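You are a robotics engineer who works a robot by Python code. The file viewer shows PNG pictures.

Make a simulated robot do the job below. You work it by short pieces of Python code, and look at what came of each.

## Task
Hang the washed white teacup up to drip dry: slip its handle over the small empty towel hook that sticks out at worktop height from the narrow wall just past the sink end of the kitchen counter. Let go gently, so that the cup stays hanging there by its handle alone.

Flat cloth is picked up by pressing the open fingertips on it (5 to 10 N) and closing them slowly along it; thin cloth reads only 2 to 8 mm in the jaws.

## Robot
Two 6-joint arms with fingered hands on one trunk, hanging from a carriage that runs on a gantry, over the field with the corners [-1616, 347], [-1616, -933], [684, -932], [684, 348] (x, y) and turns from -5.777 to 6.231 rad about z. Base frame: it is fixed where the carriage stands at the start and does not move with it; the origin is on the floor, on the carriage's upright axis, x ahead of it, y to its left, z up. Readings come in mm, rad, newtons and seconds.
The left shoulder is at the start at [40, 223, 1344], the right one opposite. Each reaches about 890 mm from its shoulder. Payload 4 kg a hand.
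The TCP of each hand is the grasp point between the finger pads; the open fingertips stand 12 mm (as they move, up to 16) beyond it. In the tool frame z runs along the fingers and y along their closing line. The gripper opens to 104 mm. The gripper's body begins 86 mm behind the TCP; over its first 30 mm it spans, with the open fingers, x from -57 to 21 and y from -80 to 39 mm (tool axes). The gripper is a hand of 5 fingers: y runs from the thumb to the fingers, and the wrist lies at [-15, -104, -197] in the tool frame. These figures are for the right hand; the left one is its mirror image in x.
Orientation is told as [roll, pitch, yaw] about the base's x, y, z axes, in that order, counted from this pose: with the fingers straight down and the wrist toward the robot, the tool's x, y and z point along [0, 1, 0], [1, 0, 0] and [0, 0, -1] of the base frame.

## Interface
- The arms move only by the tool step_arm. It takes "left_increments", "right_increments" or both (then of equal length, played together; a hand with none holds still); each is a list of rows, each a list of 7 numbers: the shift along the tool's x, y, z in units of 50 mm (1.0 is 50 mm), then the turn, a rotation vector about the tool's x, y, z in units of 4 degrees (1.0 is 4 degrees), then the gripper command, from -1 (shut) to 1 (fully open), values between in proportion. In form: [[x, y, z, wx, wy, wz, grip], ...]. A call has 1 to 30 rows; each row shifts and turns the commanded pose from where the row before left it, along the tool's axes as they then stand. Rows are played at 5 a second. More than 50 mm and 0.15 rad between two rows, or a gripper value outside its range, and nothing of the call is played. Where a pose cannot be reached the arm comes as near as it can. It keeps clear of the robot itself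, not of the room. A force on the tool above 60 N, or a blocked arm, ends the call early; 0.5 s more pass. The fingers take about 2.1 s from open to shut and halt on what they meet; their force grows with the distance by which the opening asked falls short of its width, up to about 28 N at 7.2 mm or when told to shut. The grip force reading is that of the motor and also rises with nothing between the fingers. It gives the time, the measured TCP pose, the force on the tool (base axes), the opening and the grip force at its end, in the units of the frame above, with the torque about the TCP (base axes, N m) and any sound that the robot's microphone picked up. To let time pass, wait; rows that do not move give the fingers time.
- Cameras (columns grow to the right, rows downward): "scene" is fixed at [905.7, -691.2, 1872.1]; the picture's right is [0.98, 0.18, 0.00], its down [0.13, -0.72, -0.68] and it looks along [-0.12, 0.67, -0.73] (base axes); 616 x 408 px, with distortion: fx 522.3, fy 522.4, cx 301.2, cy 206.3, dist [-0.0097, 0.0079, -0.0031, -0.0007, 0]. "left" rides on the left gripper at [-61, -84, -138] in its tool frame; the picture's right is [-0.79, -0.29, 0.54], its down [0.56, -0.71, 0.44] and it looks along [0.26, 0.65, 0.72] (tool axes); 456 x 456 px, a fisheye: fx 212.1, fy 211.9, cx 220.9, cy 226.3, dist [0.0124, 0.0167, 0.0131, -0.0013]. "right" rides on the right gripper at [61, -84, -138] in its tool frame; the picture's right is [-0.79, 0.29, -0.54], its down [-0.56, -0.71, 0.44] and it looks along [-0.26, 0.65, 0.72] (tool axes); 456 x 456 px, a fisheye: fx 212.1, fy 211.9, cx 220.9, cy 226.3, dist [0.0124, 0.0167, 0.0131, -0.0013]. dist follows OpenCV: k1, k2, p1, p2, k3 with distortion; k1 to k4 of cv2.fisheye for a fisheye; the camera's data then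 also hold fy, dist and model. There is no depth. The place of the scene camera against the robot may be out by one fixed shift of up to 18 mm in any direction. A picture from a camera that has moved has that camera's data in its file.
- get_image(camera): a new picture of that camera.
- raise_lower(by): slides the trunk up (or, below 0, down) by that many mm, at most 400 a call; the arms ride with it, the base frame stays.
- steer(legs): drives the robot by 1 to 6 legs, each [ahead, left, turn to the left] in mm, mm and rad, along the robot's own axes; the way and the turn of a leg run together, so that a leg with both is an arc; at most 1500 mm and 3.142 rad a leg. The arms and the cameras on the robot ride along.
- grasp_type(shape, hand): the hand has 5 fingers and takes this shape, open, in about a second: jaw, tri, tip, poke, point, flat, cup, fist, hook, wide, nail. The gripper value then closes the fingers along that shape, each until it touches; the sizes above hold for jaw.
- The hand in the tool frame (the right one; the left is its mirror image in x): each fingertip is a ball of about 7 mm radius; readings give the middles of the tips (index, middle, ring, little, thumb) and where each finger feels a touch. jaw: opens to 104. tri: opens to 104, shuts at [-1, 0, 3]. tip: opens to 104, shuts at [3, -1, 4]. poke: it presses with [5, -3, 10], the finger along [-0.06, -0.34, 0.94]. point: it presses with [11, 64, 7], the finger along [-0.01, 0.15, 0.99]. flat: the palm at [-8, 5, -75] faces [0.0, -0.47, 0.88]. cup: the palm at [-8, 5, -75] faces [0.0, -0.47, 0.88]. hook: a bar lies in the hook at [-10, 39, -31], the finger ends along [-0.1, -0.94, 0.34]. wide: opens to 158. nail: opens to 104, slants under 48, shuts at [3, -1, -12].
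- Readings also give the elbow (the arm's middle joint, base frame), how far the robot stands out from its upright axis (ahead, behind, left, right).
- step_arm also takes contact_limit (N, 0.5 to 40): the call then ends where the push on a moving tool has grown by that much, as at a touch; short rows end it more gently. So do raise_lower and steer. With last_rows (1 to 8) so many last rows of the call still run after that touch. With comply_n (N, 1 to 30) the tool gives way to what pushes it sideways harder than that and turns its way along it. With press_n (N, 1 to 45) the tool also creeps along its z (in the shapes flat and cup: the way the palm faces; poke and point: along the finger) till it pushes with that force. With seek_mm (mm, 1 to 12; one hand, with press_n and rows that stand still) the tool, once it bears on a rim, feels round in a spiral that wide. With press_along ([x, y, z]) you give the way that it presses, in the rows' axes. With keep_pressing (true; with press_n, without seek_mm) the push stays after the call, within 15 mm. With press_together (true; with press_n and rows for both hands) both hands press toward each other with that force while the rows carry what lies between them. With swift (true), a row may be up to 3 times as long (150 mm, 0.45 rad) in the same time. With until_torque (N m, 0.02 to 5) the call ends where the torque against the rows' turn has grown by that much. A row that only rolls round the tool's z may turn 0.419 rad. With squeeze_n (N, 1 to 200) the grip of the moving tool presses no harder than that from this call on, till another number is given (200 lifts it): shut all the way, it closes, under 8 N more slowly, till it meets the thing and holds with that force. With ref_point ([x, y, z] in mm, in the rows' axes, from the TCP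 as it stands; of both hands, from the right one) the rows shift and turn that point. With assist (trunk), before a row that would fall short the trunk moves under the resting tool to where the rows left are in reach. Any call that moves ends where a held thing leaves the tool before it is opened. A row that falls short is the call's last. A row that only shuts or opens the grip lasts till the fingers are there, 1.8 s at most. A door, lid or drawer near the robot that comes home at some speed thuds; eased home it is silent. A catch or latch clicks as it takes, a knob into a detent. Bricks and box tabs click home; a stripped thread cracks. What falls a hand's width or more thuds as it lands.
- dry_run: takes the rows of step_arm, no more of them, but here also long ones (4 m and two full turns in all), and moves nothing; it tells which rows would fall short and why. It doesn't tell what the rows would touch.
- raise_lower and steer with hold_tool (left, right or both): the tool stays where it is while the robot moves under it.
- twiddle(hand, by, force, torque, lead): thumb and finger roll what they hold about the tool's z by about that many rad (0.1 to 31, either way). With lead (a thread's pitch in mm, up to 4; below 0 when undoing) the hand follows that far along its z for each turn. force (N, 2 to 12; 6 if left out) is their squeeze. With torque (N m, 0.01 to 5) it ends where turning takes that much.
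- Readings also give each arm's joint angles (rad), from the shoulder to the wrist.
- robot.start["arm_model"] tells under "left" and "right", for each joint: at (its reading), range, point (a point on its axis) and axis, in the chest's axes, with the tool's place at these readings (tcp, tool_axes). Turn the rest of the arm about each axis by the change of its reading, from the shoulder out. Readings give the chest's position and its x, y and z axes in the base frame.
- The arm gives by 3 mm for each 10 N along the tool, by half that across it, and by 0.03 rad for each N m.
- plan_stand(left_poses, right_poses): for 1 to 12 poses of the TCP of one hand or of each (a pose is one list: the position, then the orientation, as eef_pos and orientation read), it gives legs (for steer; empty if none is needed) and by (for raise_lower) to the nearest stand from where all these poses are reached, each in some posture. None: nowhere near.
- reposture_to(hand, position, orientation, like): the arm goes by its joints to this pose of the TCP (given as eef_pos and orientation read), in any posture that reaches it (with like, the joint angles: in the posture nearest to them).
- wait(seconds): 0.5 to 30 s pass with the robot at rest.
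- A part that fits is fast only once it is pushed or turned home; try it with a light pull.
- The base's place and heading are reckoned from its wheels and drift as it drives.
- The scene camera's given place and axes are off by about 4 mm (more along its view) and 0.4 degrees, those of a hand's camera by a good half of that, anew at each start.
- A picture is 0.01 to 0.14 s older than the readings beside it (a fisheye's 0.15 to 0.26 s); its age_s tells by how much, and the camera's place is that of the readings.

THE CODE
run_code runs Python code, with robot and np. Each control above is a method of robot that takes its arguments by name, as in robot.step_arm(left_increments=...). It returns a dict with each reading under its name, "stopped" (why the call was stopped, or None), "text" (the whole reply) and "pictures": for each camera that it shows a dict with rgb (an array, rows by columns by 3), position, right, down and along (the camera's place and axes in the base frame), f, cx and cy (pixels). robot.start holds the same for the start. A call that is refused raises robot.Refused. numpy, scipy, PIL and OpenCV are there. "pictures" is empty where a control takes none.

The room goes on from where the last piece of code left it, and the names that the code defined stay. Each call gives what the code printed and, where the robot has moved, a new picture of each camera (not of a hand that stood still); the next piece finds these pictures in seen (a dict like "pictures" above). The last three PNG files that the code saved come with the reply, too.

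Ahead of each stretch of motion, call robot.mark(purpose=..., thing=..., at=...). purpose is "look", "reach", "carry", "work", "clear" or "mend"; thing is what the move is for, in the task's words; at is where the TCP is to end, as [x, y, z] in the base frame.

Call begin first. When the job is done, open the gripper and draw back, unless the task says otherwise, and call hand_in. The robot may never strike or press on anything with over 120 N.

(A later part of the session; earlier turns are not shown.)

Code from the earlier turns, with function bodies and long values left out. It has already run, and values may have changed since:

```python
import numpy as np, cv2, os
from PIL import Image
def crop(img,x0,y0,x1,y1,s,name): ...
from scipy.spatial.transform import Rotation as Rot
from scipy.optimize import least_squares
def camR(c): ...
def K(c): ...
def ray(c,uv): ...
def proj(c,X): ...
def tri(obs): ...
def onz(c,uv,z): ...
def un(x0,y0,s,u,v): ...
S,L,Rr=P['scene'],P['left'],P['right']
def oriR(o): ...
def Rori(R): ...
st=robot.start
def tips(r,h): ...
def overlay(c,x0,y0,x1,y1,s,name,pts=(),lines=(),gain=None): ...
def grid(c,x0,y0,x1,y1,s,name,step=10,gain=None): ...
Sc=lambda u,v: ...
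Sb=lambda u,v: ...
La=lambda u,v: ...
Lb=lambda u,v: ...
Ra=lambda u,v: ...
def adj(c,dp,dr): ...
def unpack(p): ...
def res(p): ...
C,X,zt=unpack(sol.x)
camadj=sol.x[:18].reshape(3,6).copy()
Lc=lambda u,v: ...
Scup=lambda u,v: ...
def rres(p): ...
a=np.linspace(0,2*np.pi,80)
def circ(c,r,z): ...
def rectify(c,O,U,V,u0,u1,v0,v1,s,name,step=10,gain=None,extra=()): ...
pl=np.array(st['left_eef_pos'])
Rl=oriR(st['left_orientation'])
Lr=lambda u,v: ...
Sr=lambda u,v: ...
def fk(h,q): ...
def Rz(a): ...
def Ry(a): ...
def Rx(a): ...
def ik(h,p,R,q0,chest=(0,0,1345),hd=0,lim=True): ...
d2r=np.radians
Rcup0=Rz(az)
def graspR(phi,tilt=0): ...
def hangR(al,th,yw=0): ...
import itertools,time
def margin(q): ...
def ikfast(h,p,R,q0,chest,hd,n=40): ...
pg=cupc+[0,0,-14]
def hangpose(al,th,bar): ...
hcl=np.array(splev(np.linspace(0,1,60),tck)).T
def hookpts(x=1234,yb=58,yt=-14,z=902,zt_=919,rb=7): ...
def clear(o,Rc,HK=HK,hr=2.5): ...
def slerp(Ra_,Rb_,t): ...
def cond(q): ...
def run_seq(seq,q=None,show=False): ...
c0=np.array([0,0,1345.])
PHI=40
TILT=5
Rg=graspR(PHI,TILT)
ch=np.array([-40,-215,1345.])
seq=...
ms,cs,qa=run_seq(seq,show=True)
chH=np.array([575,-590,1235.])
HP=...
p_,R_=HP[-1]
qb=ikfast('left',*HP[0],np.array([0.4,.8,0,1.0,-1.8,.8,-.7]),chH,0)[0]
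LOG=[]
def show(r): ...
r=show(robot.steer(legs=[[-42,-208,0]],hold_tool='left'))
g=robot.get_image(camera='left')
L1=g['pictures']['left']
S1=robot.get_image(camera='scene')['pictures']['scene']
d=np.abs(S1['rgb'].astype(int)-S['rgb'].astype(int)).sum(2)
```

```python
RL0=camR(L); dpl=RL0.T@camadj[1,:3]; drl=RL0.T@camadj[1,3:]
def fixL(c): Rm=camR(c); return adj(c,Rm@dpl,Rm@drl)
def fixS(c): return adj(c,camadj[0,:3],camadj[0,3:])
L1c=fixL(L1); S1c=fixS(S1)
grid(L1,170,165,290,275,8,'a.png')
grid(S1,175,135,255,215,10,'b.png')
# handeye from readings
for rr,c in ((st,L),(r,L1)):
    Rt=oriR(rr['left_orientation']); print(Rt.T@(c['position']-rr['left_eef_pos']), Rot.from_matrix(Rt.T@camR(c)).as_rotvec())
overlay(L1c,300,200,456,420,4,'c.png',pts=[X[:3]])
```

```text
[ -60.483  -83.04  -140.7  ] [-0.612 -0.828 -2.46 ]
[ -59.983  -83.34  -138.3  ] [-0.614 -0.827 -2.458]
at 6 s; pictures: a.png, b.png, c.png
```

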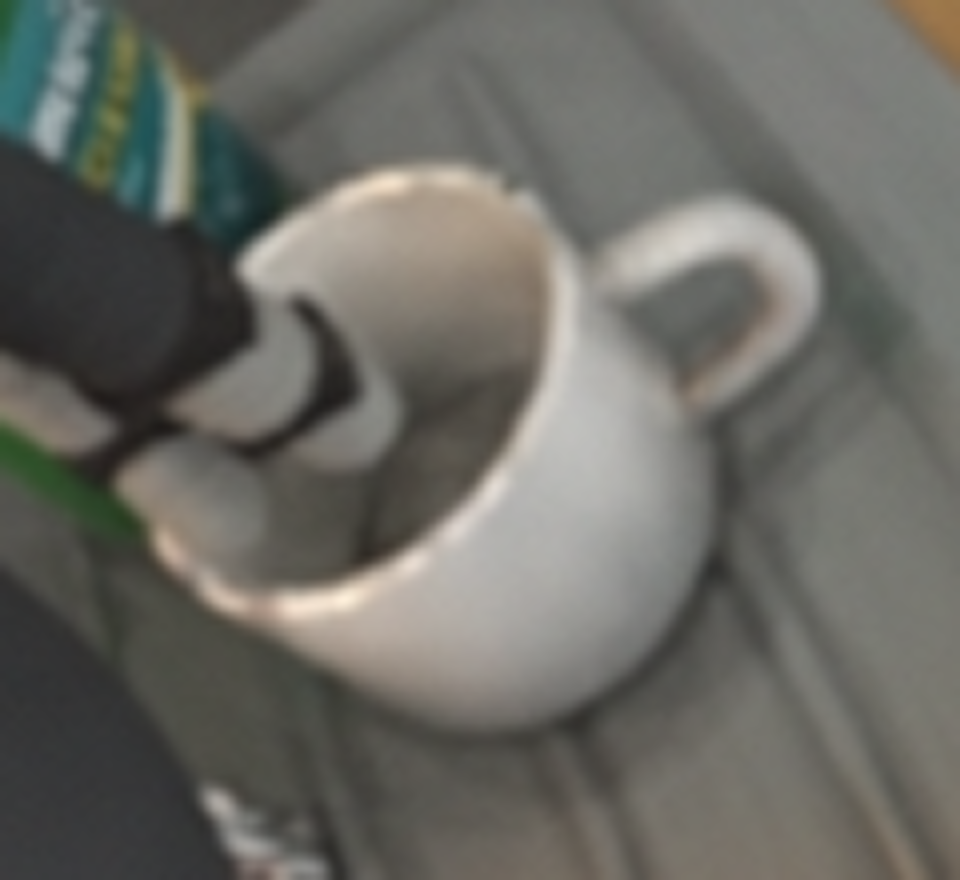

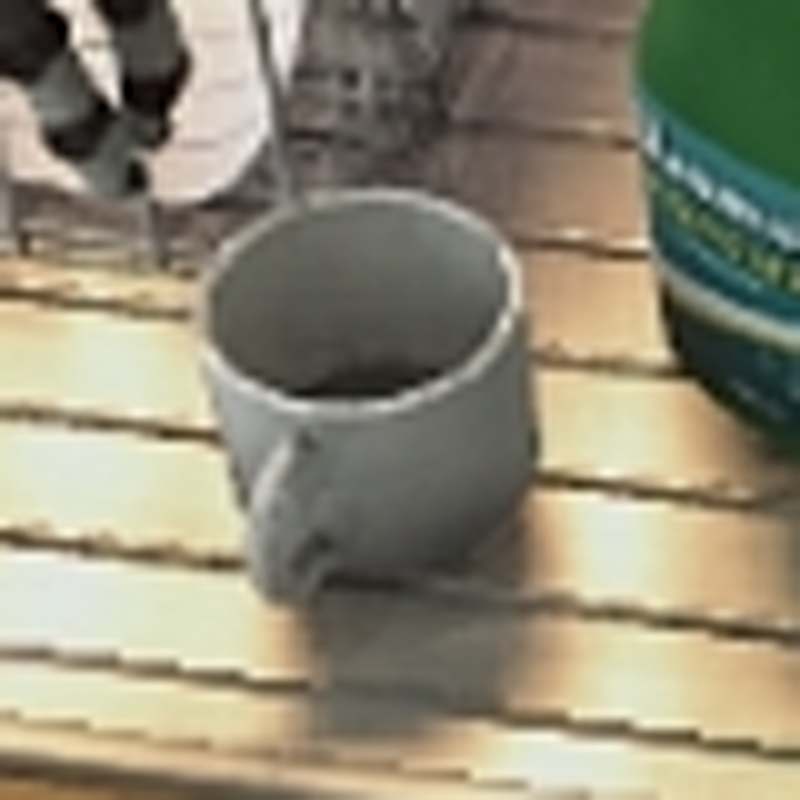

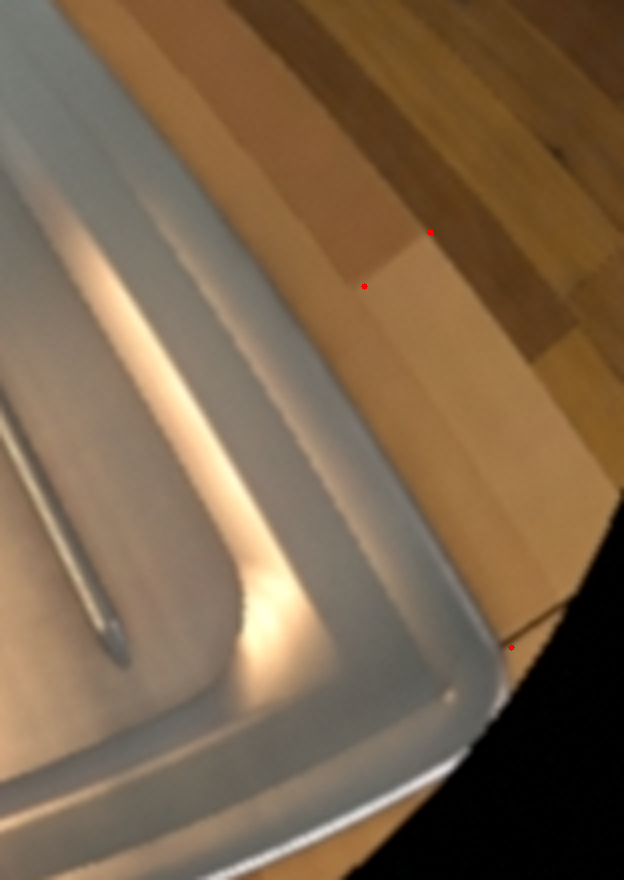

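```python
Lc=lambda u,v:un(170,165,8,u,v); Scup=lambda u,v:un(175,135,10,u,v)
rimL=[Lc(*p) for p in [(250,268),(300,222),(370,184),(440,174),(495,187),(545,228),(566,290),(559,360),(537,425),(500,485),(455,535),(400,574),(340,600),(275,607),(215,592),(165,548)]]
rimS=[Scup(*p) for p in [(203,310),(222,255),(275,213),(360,191),(440,200),(498,237),(518,285),(495,345),(430,390),(350,411),(280,403),(225,368)]]
def rres2(p):
    r=[]
    for c,pts,w in ((L1c,rimL,1),(S1c,rimS,.6)):
        for uv in pts:
            x=onz(c,uv,p[2]); r.append(w*(np.hypot(*(x[:2]-p[:2]))-p[3]))
    return np.array(r)
s2=least_squares(rres2,[510,225,977,40]); print(s2.x,s2.fun.round(1)); cc=s2.x; cupc=cc[:3].copy()
hp,e=tri([(S1c,Scup(262,530)),(L1c,Lc(785,245))]); print(hp,e,np.degrees(np.arctan2(hp[1]-cc[1],hp[0]-cc[0])))
az=np.radians(-99.); hd=np.array([np.cos(az),np.sin(az),0])
rectify(L1c,cc[:3],hd,[0,0,1],20,95,-75,10,10,'a.png',extra=[hcl])
def cuplines(o,Rc):
    Ls=[np.c_[40.3*np.cos(a),40.3*np.sin(a),0*a],np.c_[hcl[:,0],0*hcl[:,0],hcl[:,1]],np.c_[41*np.cos(a),41*np.sin(a),0*a-55]]
    return [o+l@Rc.T for l in Ls]
overlay(S1c,175,135,255,215,10,'b.png',lines=cuplines(cupc,Rz(az)))
def ell(c,A,B,ang,z): 
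    e=np.c_[A*np.cos(a),B*np.sin(a),0*a]@Rz(d2r(ang)).T; return e+[c[0],c[1],z]
bl=[ell((619,281),52,26,-28,z) for z in (912,970,1030)]+[ell((619,281),16,16,0,1120)]
i1=overlay(S1c,215,70,305,200,6,'c.png',lines=bl); i2=overlay(L1c,40,80,220,260,4,'c.png',lines=bl)
Image.fromarray(np.hstack([i1[:720+60][:720],i2])).save('c.png')
```

```text
[512.576 228.873 976.391  40.154] [-0.5  0.1  0.4 -0.1 -0.4 -0.1 -0.1 -0.5 -0.3 -0.2 -0.  -0.2 -0.3 -0.4  0.1  1.4 -0.3  0.1  0.3  0.1 -0.2 -0.7 -0.6 -0.3  0.1  1.2  1.3  0.5]
[502.821 161.379 955.091] [2.2 2.2] -98.22415328999924
at 6 s; pictures: a.png, b.png, c.png
```

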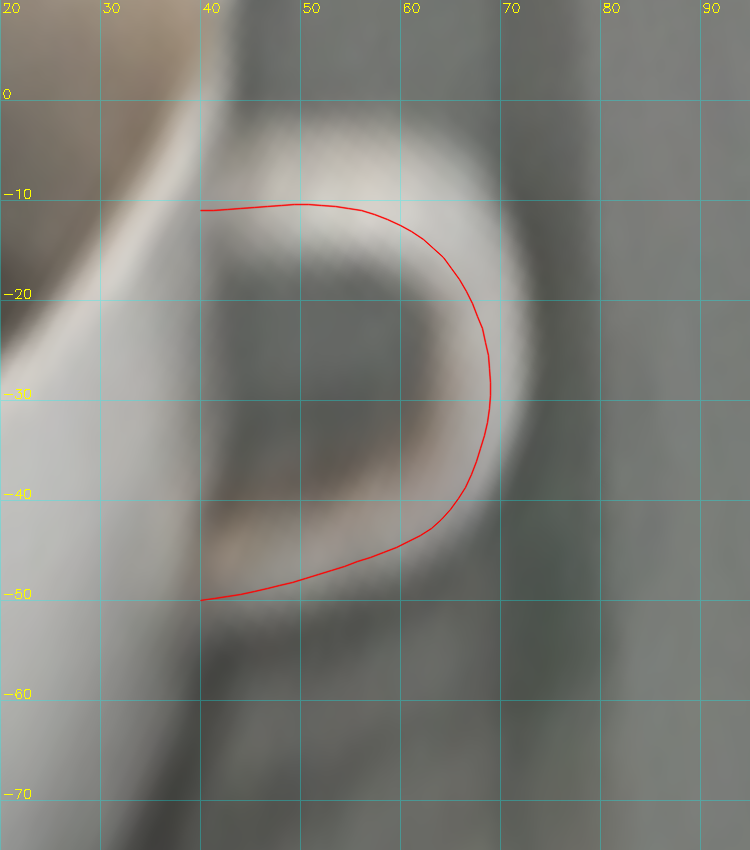

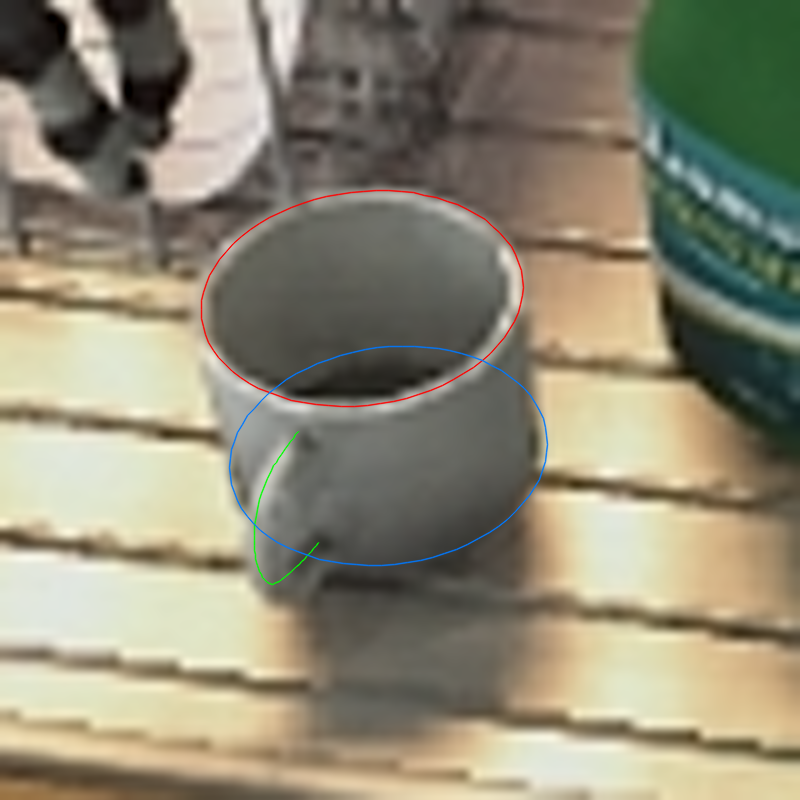

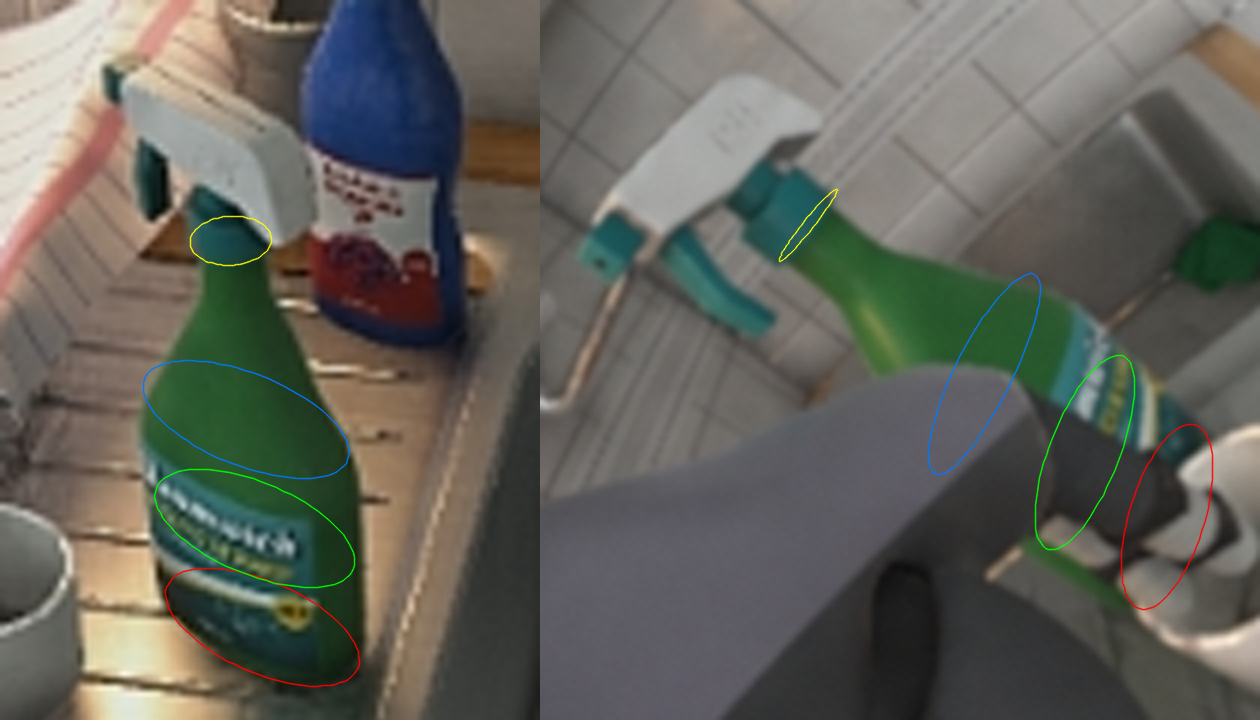

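```python
az=d2r(-98.5); Rcup0=Rz(az)
d=ray(S1c,un(110,90,6,610,272)); print('rack corner',S1c['position']+d*(290-S1c['position'][1])/d[1])
pcur=np.array(r['left_eef_pos']); Rcur=oriR(r['left_orientation']); qcur=np.array(r['left_joint angles']); ch=np.array(r['chest position'])
print(fk('left',qcur)[0]+ch-pcur)
pg=cupc+[0,0,-14]
for ph,tx,ty in itertools.product((40,45,50),(5,8),(0,-5)):
    Rg_=graspR(ph,tx)@Ry(d2r(ty))
    seq=[(pcur+(pg+[0,0,35]-pcur)*t,slerp(Rcur,Rg_,t),ch,0) for t in (.5,1)]+[(pg,Rg_,ch,0)]
    ms,cs,q=run_seq(seq,qcur); print(ph,tx,ty,ms.round(2),q.round(2))
def path_rows(poses,grips,p0,R0_):
    rows=[];p,R=np.array(p0,float),R0_
    for (pn,Rn),g_ in zip(poses,grips):
        rows.append(list(R.T@(pn-p)/50)+list(Rot.from_matrix(R.T@Rn).as_rotvec()/d2r(4))+[float(g_)]); p,R=pn,Rn
    return rows
def ease(n): 
    t=np.arange(1,n+1)/n; return t*t*(3-2*t)
for ph in (40,45):
    Rg_=graspR(ph,5)
    poses=[(pcur+(pg+[0,0,35]-pcur)*t,slerp(Rcur,Rg_,t)) for t in ease(10)]+[(pg+[0,0,35*(1-t)],Rg_) for t in ease(4)]
    print(robot.dry_run(left_increments=path_rows(poses,[1]*14,pcur,Rcur))['text'])
```

```text
rack corner [ 501.293  290.    1019.813]
[-0.37  -0.606  0.481]
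40 5 0 [ 0.37  0.02 -0.  ] [ 0.39  0.63  0.    1.54 -2.87  1.5  -2.49]
40 5 -5 [0.4  0.13 0.1 ] [ 0.36  0.68  0.    1.54 -2.77  1.42 -2.43]
40 8 0 [0.35 0.05 0.03] [ 0.43  0.63  0.    1.49 -2.84  1.53 -2.52]
40 8 -5 [0.38 0.16 0.13] [ 0.39  0.68  0.    1.5  -2.74  1.45 -2.46]
45 5 0 [0.33 0.08 0.05] [ 0.38  0.65  0.    1.53 -2.81  1.46 -2.57]
45 5 -5 [0.35 0.19 0.16] [ 0.35  0.7   0.    1.53 -2.71  1.38 -2.52]
45 8 0 [0.31 0.1  0.08] [ 0.42  0.65  0.    1.49 -2.78  1.49 -2.6 ]
45 8 -5 [0.33 0.21 0.18] [ 0.38  0.69  0.    1.48 -2.68  1.42 -2.55]
50 5 0 [0.28 0.14 0.11] [ 0.38  0.67  0.    1.52 -2.75  1.42 -2.65]
50 5 -5 [0.3  0.25 0.22] [ 0.35  0.71  0.    1.51 -2.64  1.34 -2.61]
50 8 0 [0.26 0.16 0.13] [ 0.41  0.66  0.    1.48 -2.73  1.45 -2.68]
50 8 -5 [0.28 0.26 0.24] [ 0.38  0.7   0.    1.46 -2.63  1.38 -2.64]
every row is in reach
left fingertips at the last pose, as now bent (base frame): [[563.0, 258.0, 955.0], [550.0, 275.0, 954.0], [494.0, 247.0, 1018.0], [481.0, 257.0, 1025.0], [468.0, 189.0, 966.0]]
every row is in reach
left fingertips at the last pose, as now bent (base frame): [[565.0, 254.0, 955.0], [553.0, 272.0, 954.0], [495.0, 248.0, 1018.0], [484.0, 260.0, 1025.0], [464.0, 193.0, 966.0]]
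at 6 s; pictures: scene
```

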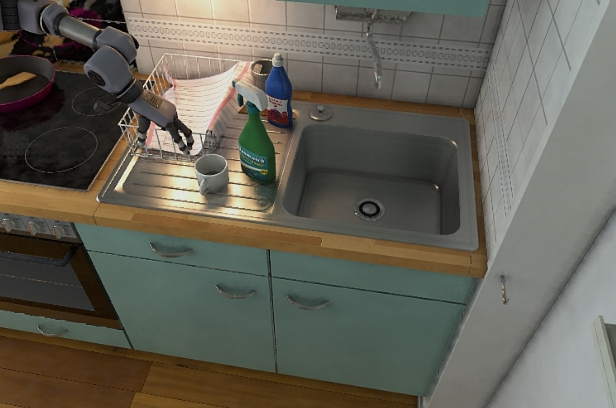

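```python
for dx,dy in ((80,-20),(90,-40),(100,-50),(100,-70)):
  for ph,tx in ((40,0),(40,-4)):
    Rg_=graspR(ph,tx); dd=np.array([dx,dy,0.]); p1=pcur+dd
    seq=[(p1+(pg+[0,0,35]-p1)*t,slerp(Rcur,Rg_,t),ch+dd,0) for t in (.25,.5,.75,1)]+[(pg,Rg_,ch+dd,0),(pg+[0,-10,50],Rg_,ch+dd,0)]
    ms,cs,q=run_seq(seq,qcur); print(dx,dy,ph,tx,ms.round(2),cs.round(),q.round(2))
rectify(S1c,pcur+Rcur[:,0]*-11,Rcur[:,1],-Rcur[:,2],-100,100,-30,130,5,'a.png',gain=.7)
pr=np.array(st['right_eef_pos']); Rr_=oriR(st['right_orientation'])
rectify(C['S'],pr+Rr_[:,0]*-50,Rr_[:,1],-Rr_[:,2],-100,100,-30,130,5,'b.png',gain=.7)
```

```text
80 -20 40 0 [0.43 0.5  0.35 0.21 0.15 0.21] [ 61.  77.  91. 102. 112. 100.] [ 0.15  0.96  0.    1.91 -2.65  1.53 -2.21]
80 -20 40 -4 [0.46 0.46 0.3  0.14 0.08 0.15] [ 59.  75.  90. 101. 111.  98.] [ 0.11  0.96  0.    1.96 -2.71  1.5  -2.17]
90 -40 40 0 [0.45 0.53 0.41 0.28 0.21 0.29] [ 55.  69.  83.  94. 105.  91.] [ 0.09  1.06  0.    1.89 -2.57  1.45 -2.17]
90 -40 40 -4 [0.48 0.5  0.35 0.22 0.14 0.22] [ 53.  67.  80.  92. 104.  90.] [ 0.05  1.07  0.    1.94 -2.64  1.42 -2.11]
100 -50 40 0 [0.47 0.56 0.44 0.33 0.26 0.34] [51. 62. 74. 85. 98. 83.] [ 0.04  1.14  0.    1.89 -2.52  1.4  -2.12]
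100 -50 40 -4 [0.5  0.52 0.39 0.26 0.18 0.27] [48. 59. 72. 84. 97. 81.] [-0.    1.16  0.    1.94 -2.59  1.37 -2.05]
100 -70 40 0 [0.46 0.59 0.48 0.38 0.3  0.39] [48. 58. 69. 80. 94. 77.] [ 0.01  1.2   0.    1.84 -2.47  1.32 -2.12]
100 -70 40 -4 [0.5  0.55 0.42 0.31 0.23 0.32] [45. 54. 66. 78. 92. 75.] [-0.03  1.22  0.    1.9  -2.54  1.29 -2.04]
at 6 s; pictures: a.png, b.png
```

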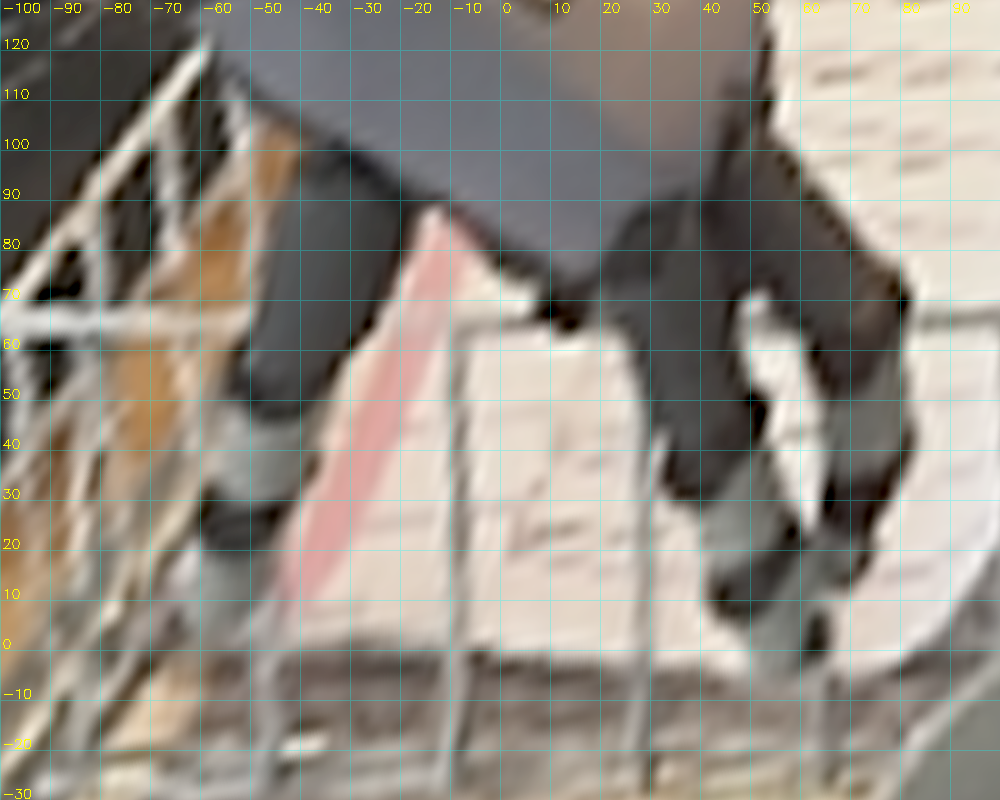

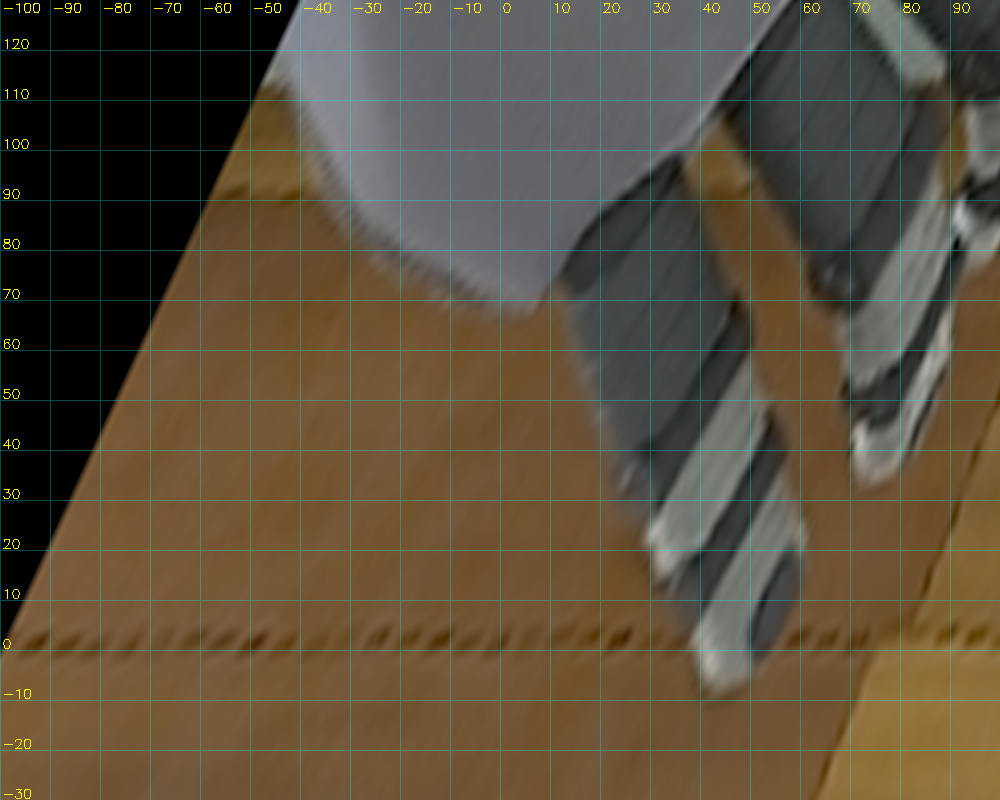

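```python
PHI=40; TILT=-2
Rg=graspR(PHI,TILT)
def cur(r): return np.array(r['left_eef_pos']),oriR(r['left_orientation'])
robot.mark(purpose='reach',thing='white teacup',at=[float(v) for v in pg.round()])
r=robot.steer(legs=[[85,-35,0]]); print(r['stopped'],r['left_eef_pos'],r['chest position'])
pcur,Rcur=cur(r)
pre=pg+[0,0,36]
poses=[(pcur+(pre-pcur)*[t,t,t*t],slerp(Rcur,Rg,t)) for t in ease(9)]
rows=path_rows(poses,[1]*9,pcur,Rcur)
dr=robot.dry_run(left_increments=rows)['text']; print(dr)
if dr.startswith('every row'):
    r=show(robot.step_arm(left_increments=rows))
```

```text
None [489.0, 187.0, 1021.2] [42.7, -244.2, 1344.7]
every row is in reach
left fingertips at the last pose, as now bent (base frame): [[563.0, 259.0, 998.0], [550.0, 275.0, 997.0], [488.0, 242.0, 1054.0], [475.0, 252.0, 1061.0], [467.0, 189.0, 995.0]]
stopped: None
  time 9.3
  left_eef_pos [512.3, 228.1, 997.9]
  left_orientation [-0.002, -0.038, 0.725]
  left_ft_force [-0.6, -0.5, 0.2]
  left_ft_torque [0.02, -0.01, -0.01]
  left_finger_gap 103.8
  left_gripper_force 0.0
  left_shape tri
  left_fingertips [[-10.8, 57.9, 2.7], [10.5, 58.6, 3.9], [25.8, -6.1, -54.9], [42.1, -10.1, -61.6], [-0.1, -60.0, 2.0]]
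  left_joint angles [0.063, 1.038, 0.0, 1.883, -2.634, 1.401, -2.157]
  left_elbow [123.3, 272.9, 1173.1]
  right_eef_pos [635.7, -669.2, 1266.7]
  robot x, y, heading [43.9, -248.7, -0.004]
  chest position [42.5, -244.1, 1344.3]
at 9 s; pictures: scene, right, left
```

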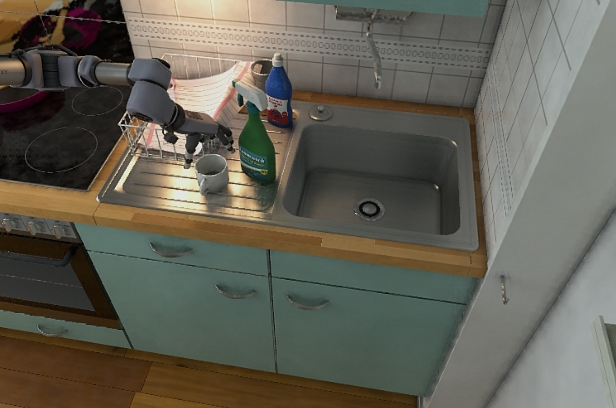

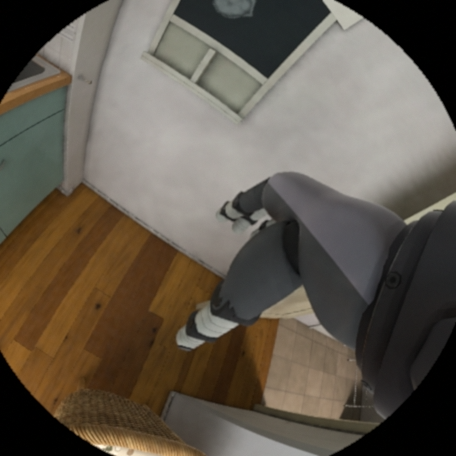

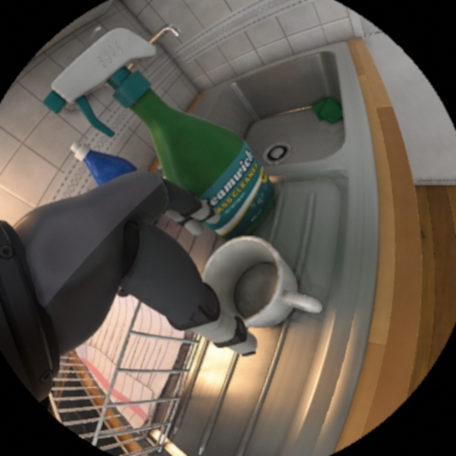

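```python
L2=robot.get_image(camera='left')['pictures']['left']; L2c=fixL(L2); S2c=fixS(seen['scene']); r2=r
Rt=oriR(r['left_orientation']); print(Rt.T@(L2['position']-r['left_eef_pos']), Rot.from_matrix(Rt.T@camR(L2)).as_rotvec())
overlay(L2c,190,220,335,365,7,'a.png',lines=cuplines(cupc,Rz(az)),pts=[tips(r,'left')])
overlay(L2c,140,100,300,260,6,'b.png',lines=[ell((619,281),56,29,-28,z) for z in (912,970,1030)])
overlay(S2c,160,100,290,210,8,'c.png',pts=[tips(r,'left')])
```

```text
[ -60.05   -83.549 -138.654] [-0.612 -0.832 -2.455]
at 9 s; pictures: a.png, b.png, c.png
```

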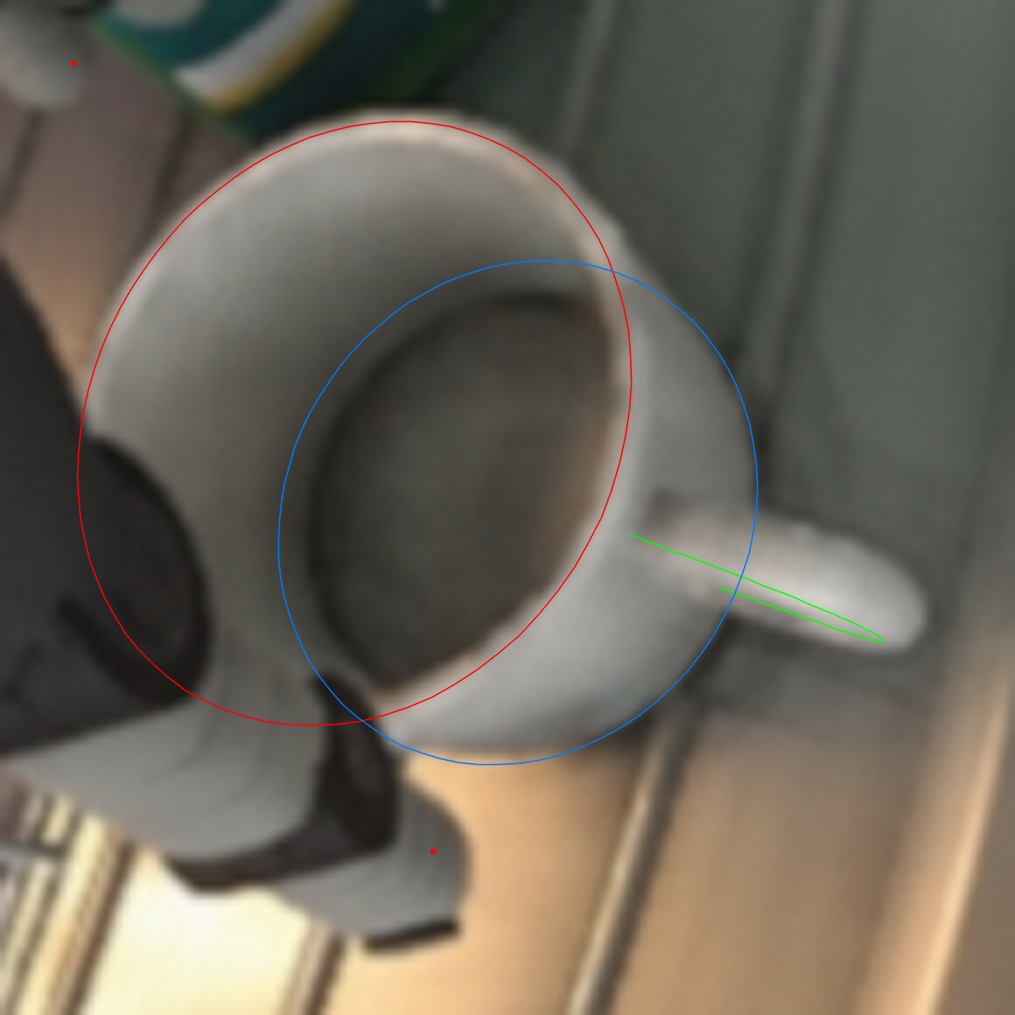

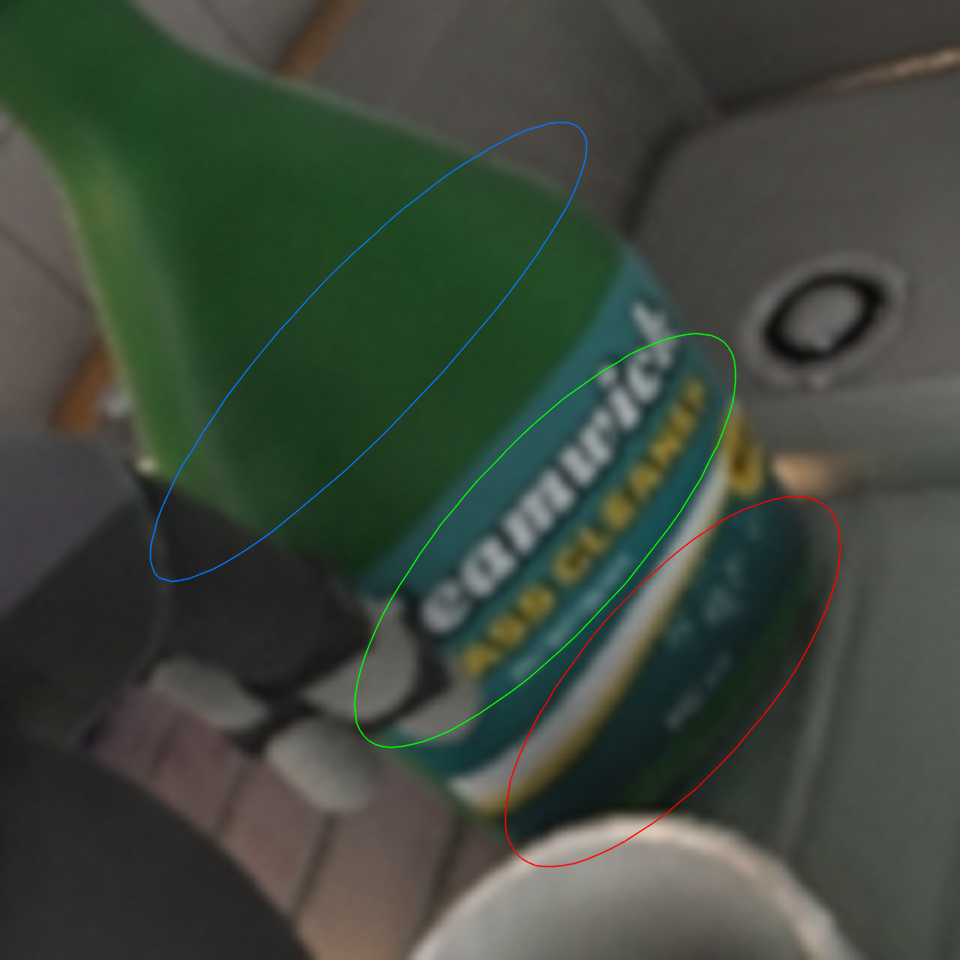

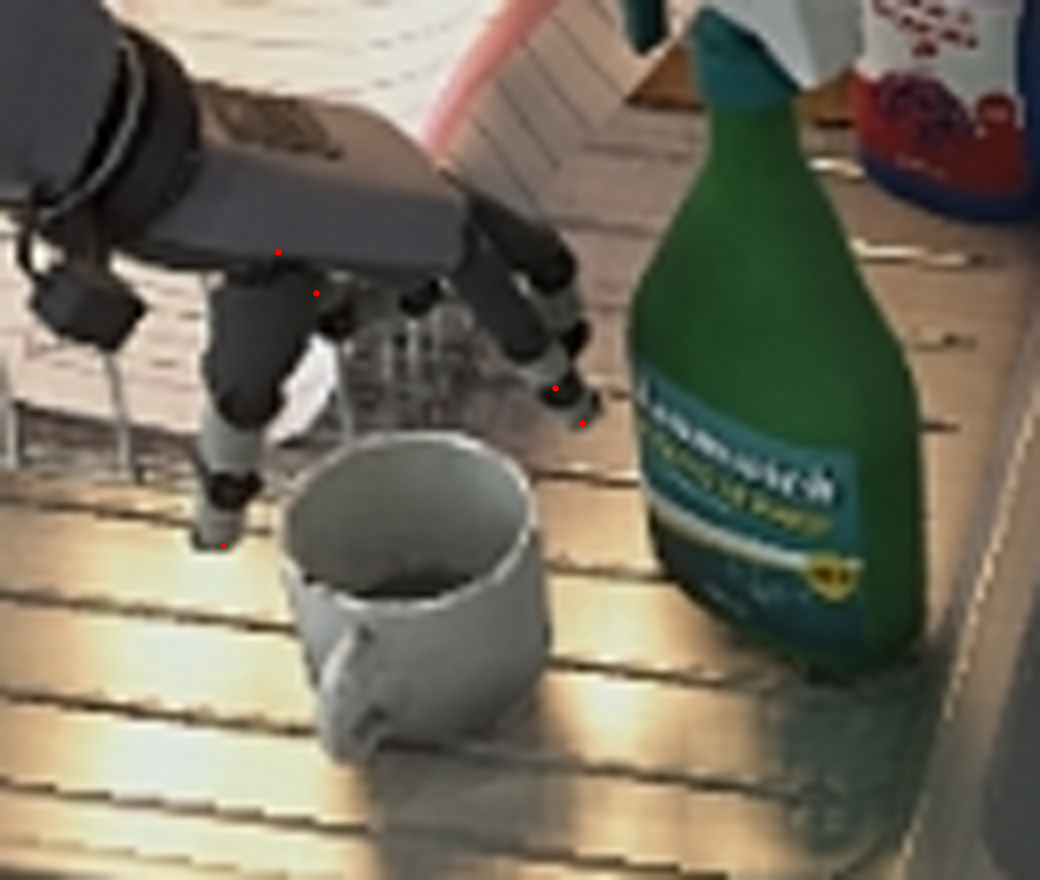

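```python
pcur,Rcur=cur(r)
pg=cupc+[0,0,-15.5]
poses=[(pcur+(pg-pcur)*t,slerp(Rcur,Rg,t)) for t in ease(5)]
r=robot.step_arm(left_increments=path_rows(poses,[1]*5,pcur,Rcur),contact_limit=5)
print(r['stopped'],r['left_eef_pos'],r['left_ft_force'],r['left_fingertips'])
if r['stopped'] is None:
    r=robot.step_arm(left_increments=[[0,0,0,0,0,0,-1]]*2,squeeze_n=20); print(r['text']); LOG.append(r)
```

```text
None [512.1, 229.4, 961.2] [0.6, 0.1, 0.3] [[-10.8, 57.9, 2.7], [10.5, 58.6, 3.9], [25.8, -6.1, -54.9], [42.1, -10.1, -61.6], [-0.1, -60.0, 2.0]]
time: 13.0
left_eef_pos: [512.1, 229.4, 961.5]
left_orientation: [0.005, -0.034, 0.72]
left_ft_force: [-1.3, -1.1, 0.9]
left_mean force: [0.04, 0.04, -0.04]
left_ft_torque: [-0.01, 0.0, 0.01]
left_finger_gap: 77.7
left_gripper_force: 19.6
left_shape: tri
left_fingertips: [[-9.8, 46.3, 5.1], [10.5, 40.2, 3.9], [26.4, -6.9, -56.0], [42.1, -10.1, -61.6], [0.1, -46.2, 3.2]]
left_touch: [[-7.1, 39.9, 4.6], [8.1, 34.7, 4.0], -, -, [-2.9, -41.4, -1.2]]
left_joint angles: [0.033, 0.965, 0.0, 1.831, -2.702, 1.346, -2.192]
left_elbow: [119.3, 263.1, 1151.3]
right_eef_pos: [635.6, -669.2, 1266.6]
right_orientation: [-0.001, 0.0, -0.001]
right_ft_force: [0.3, -0.6, -0.7]
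right_mean force: [-0.12, -0.01, -0.1]
right_ft_torque: [0.03, 0.0, 0.01]
right_finger_gap: 103.3
right_gripper_force: 0.0
right_shape: jaw
right_fingertips: [[10.6, 57.7, 3.5], [-9.9, 58.9, 4.3], [-31.2, 59.1, 0.1], [-54.6, 55.6, -18.3], [-0.1, -59.3, 2.3]]
right_joint angles: [0.998, 0.461, 0.0, 1.658, 0.476, -2.002, 0.044]
right_elbow: [359.8, -619.6, 1202.0]
left joints allow a turn about the tool's z of: [0.698, -0.175]
trunk travel left (down, up): [-757.0, 43.0]
robot x, y, heading: [43.9, -248.7, -0.004]
stands out: [668.0, 94.0, 581.0, 487.0]
chest position: [42.4, -244.0, 1344.3]
chest axes: [[1.0, -0.0005, -0.0001], [0.0005, 1.0, 0.0], [0.0001, 0.0, 1.0]]
at 13 s; pictures: scene, left
```

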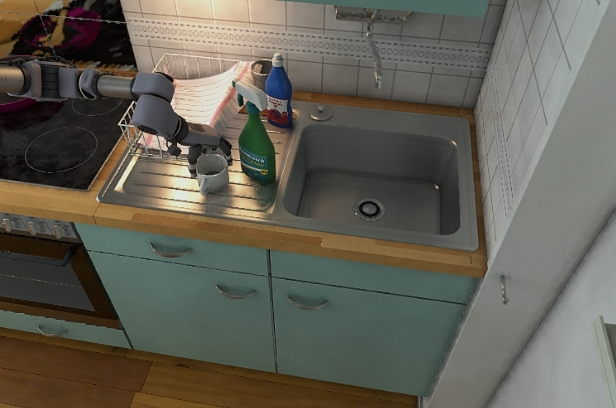

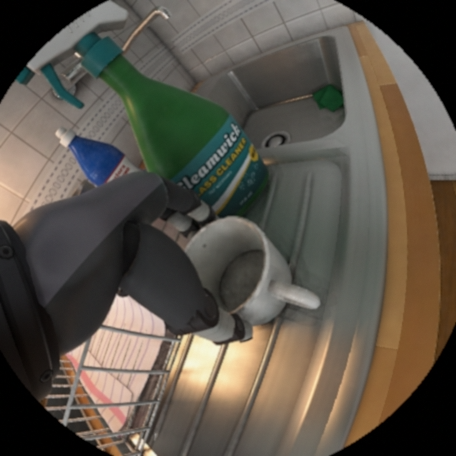

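```python
r3=r; L3=robot.get_image(camera='left')['pictures']['left']; L3c=fixL(L3); S3c=fixS(seen['scene'])
az=d2r(-96.5)
overlay(L3c,175,200,330,355,6,'a.png',lines=cuplines(cupc,Rz(az)),pts=[tips(r,'left')])
grid(L3,175,200,330,355,6,'b.png',gain=.8)
overlay(S3c,170,125,255,210,10,'c.png',pts=[tips(r,'left')],lines=cuplines(cupc,Rz(az)))
```

```text
at 13 s; pictures: a.png, b.png, c.png
```

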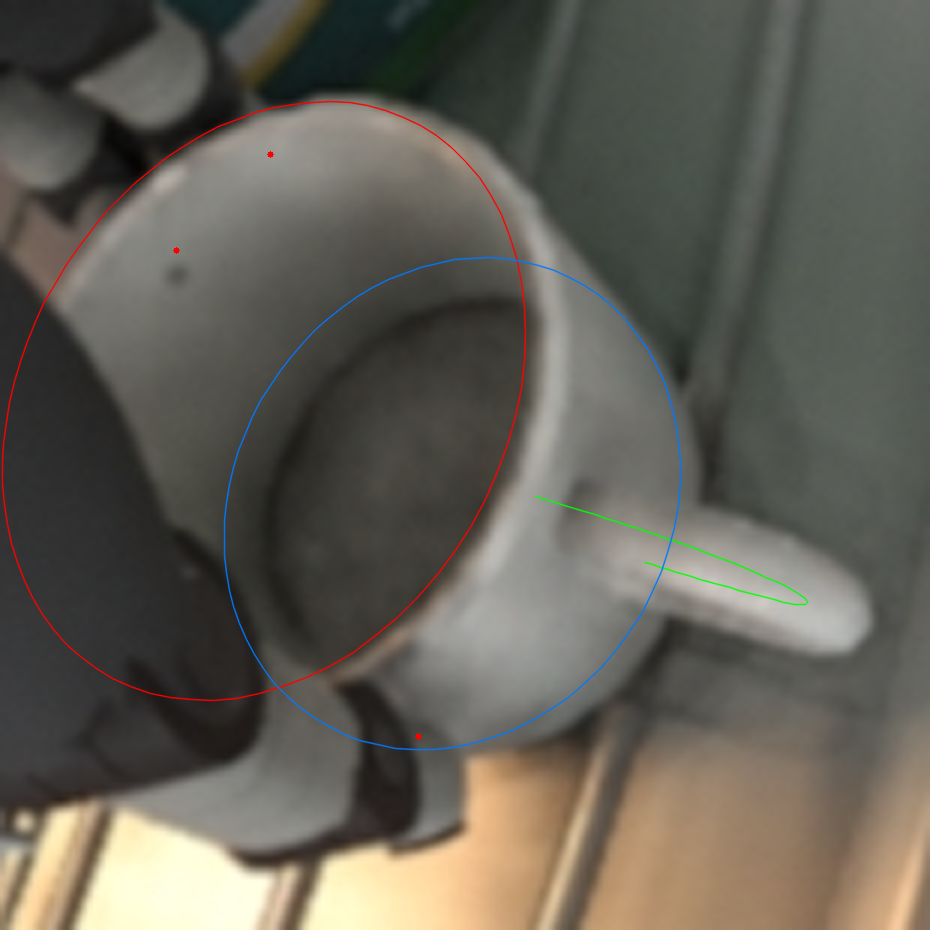

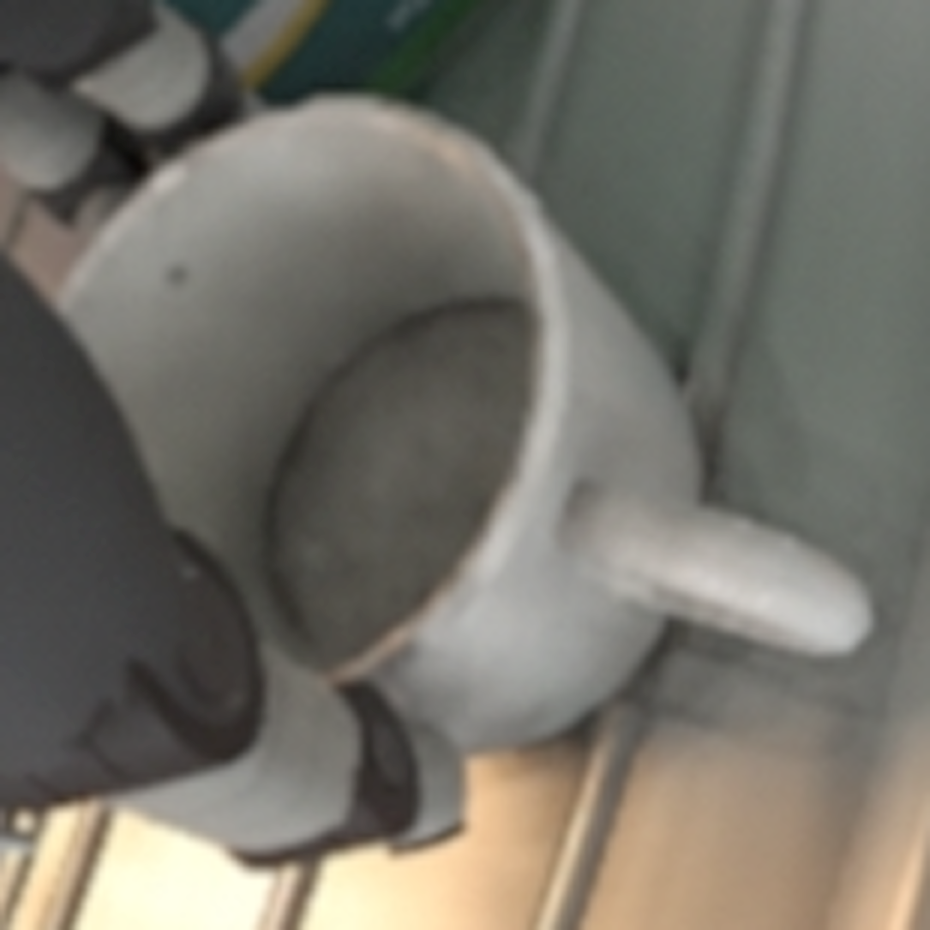

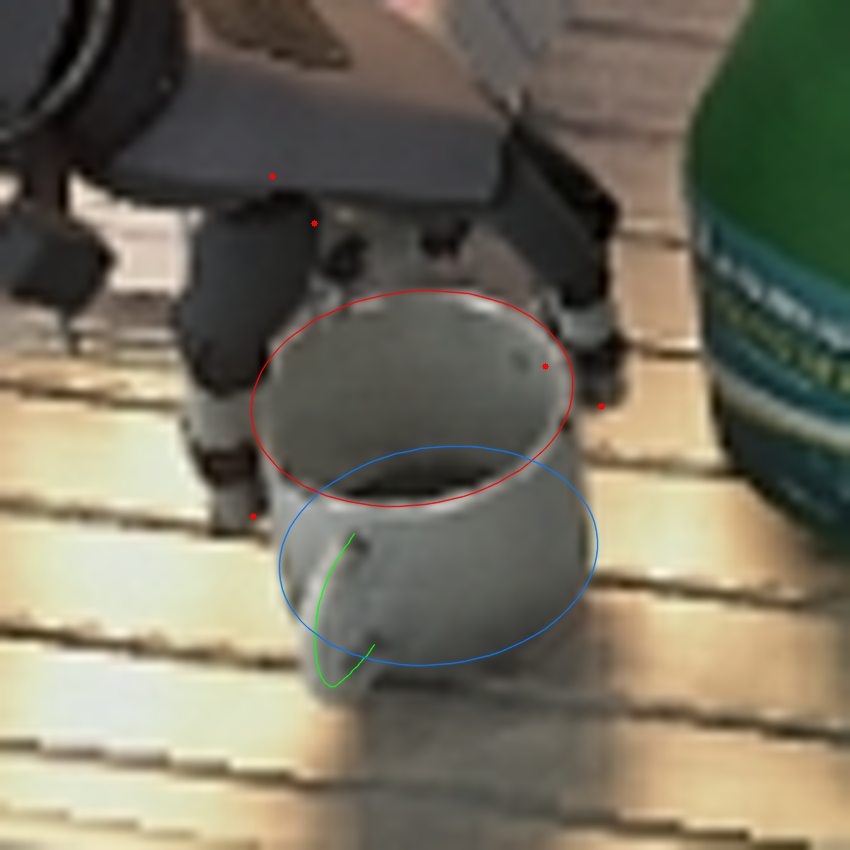

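```python
Lq=lambda u,v:un(175,200,6,u,v)
rim3=[Lq(*p) for p in [(66,300),(105,240),(165,180),(240,128),(330,103),(400,118),(465,155),(515,210),(545,280),(555,350),(545,430),(520,505),(485,565),(440,615),(390,655),(345,680)]]
def rimfit(c,pts,o0,Rc0,rad=40.2,prior=None):
    def f(p):
        Rc=Rot.from_rotvec([p[3],p[4],0]).as_matrix(); Rc=Rc0@Rc; o=o0+p[:3]; n=Rc[:,2]
        d=ray(c,np.array(pts)); t=((o-c['position'])@n)/(d@n); x=c['position']+d*t[:,None]
        r_=np.linalg.norm(x-o,axis=1)-rad
        return np.r_[r_/.4,p[3:5]/(prior or 1.)]
    s=least_squares(f,np.zeros(5)); return o0+s.x[:3],Rc0@Rot.from_rotvec([s.x[3],s.x[4],0]).as_matrix(),s
for pr_ in (.001,.05,1):
    o,Rc,s=rimfit(L3c,rim3,cupc,Rz(az),prior=pr_); pt,Rt=cur(r3)
    print(o,Rc[:,2],round(s.cost,1),'in tool',Rt.T@(o-pt),Rt.T@Rc[:,2])
Lq2=lambda u,v:un(190,220,7,u,v)
rim2=[Lq2(*p) for p in [(92,400),(130,310),(190,225),(270,160),(390,126),(480,143),(560,200),(610,280),(630,370),(618,470),(580,560),(520,640),(450,690),(390,712)]]
for pr_ in (.001,1):
    o,Rc,s=rimfit(L2c,rim2,cupc,Rz(az),prior=pr_); print('pre',o,Rc[:,2],round(s.cost,1))
w=robot.wait(seconds=1.0); print(w['left_fingertips'],w['left_touch'],w['left_finger_gap'],w['left_gripper_force'],w['left_ft_force'])
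```

```text
[511.963 225.394 975.902] [-0. -0.  1.] 9.8 in tool [ -2.849  -2.253 -14.501] [ 0.005  0.034 -0.999]
[513.341 227.852 971.799] [-0.039 -0.033  0.999] 5.7 in tool [ -1.931   0.262 -10.305] [ 0.006 -0.017 -1.   ]
[513.526 228.186 971.235] [-0.044 -0.037  0.998] 5.1 in tool [-1.804  0.602 -9.73 ] [ 0.006 -0.024 -1.   ]
pre [512.466 229.628 974.19 ] [-0.  0.  1.] 4.8
pre [512.603 230.134 973.188] [-0.026 -0.003  1.   ] 3.0
[[-10.4, 44.6, 3.6], [9.8, 38.8, 4.6], [26.8, -5.6, -64.5], [42.4, -9.0, -68.9], [-0.3, -44.7, 3.4]] [[-8.2, 40.0, 3.9], [8.1, 34.8, 3.7], None, None, [-1.6, -40.5, 1.1]] 74.2 20.4 [-0.3, 0.6, -0.3]
at 14 s; pictures: scene, left
```

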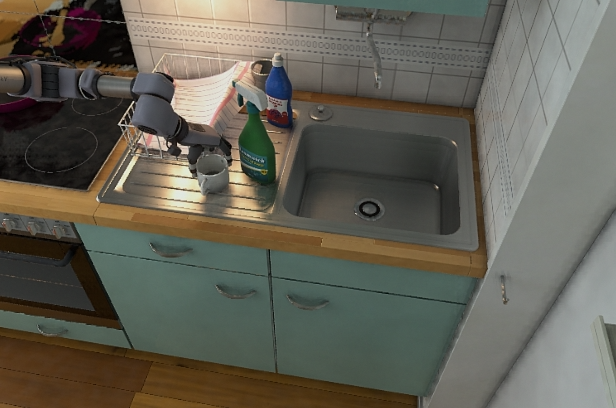

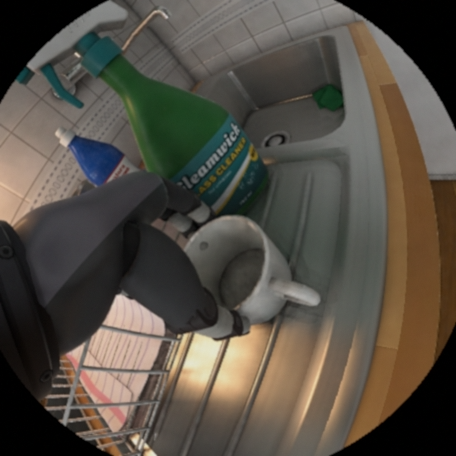

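```python
w=robot.wait(seconds=0.5); print(w['left_fingertips'],w['left_touch'],w['left_finger_gap'],w['left_gripper_force'],w['left_ft_force'])
L4=robot.get_image(camera='left')['pictures']['left']
grid(L4,175,200,330,355,6,'b.png',gain=.8)
```

```text
[[-10.4, 44.6, 3.6], [9.8, 38.8, 4.6], [27.0, -4.9, -64.9], [43.5, -7.7, -70.2], [-0.3, -44.7, 3.4]] [[-7.1, 40.5, 4.4], [8.0, 35.9, 3.8], None, None, [-2.4, -40.3, 0.9]] 74.2 19.6 [-0.3, 0.1, 0.2]
at 14 s; pictures: scene, b.png
```

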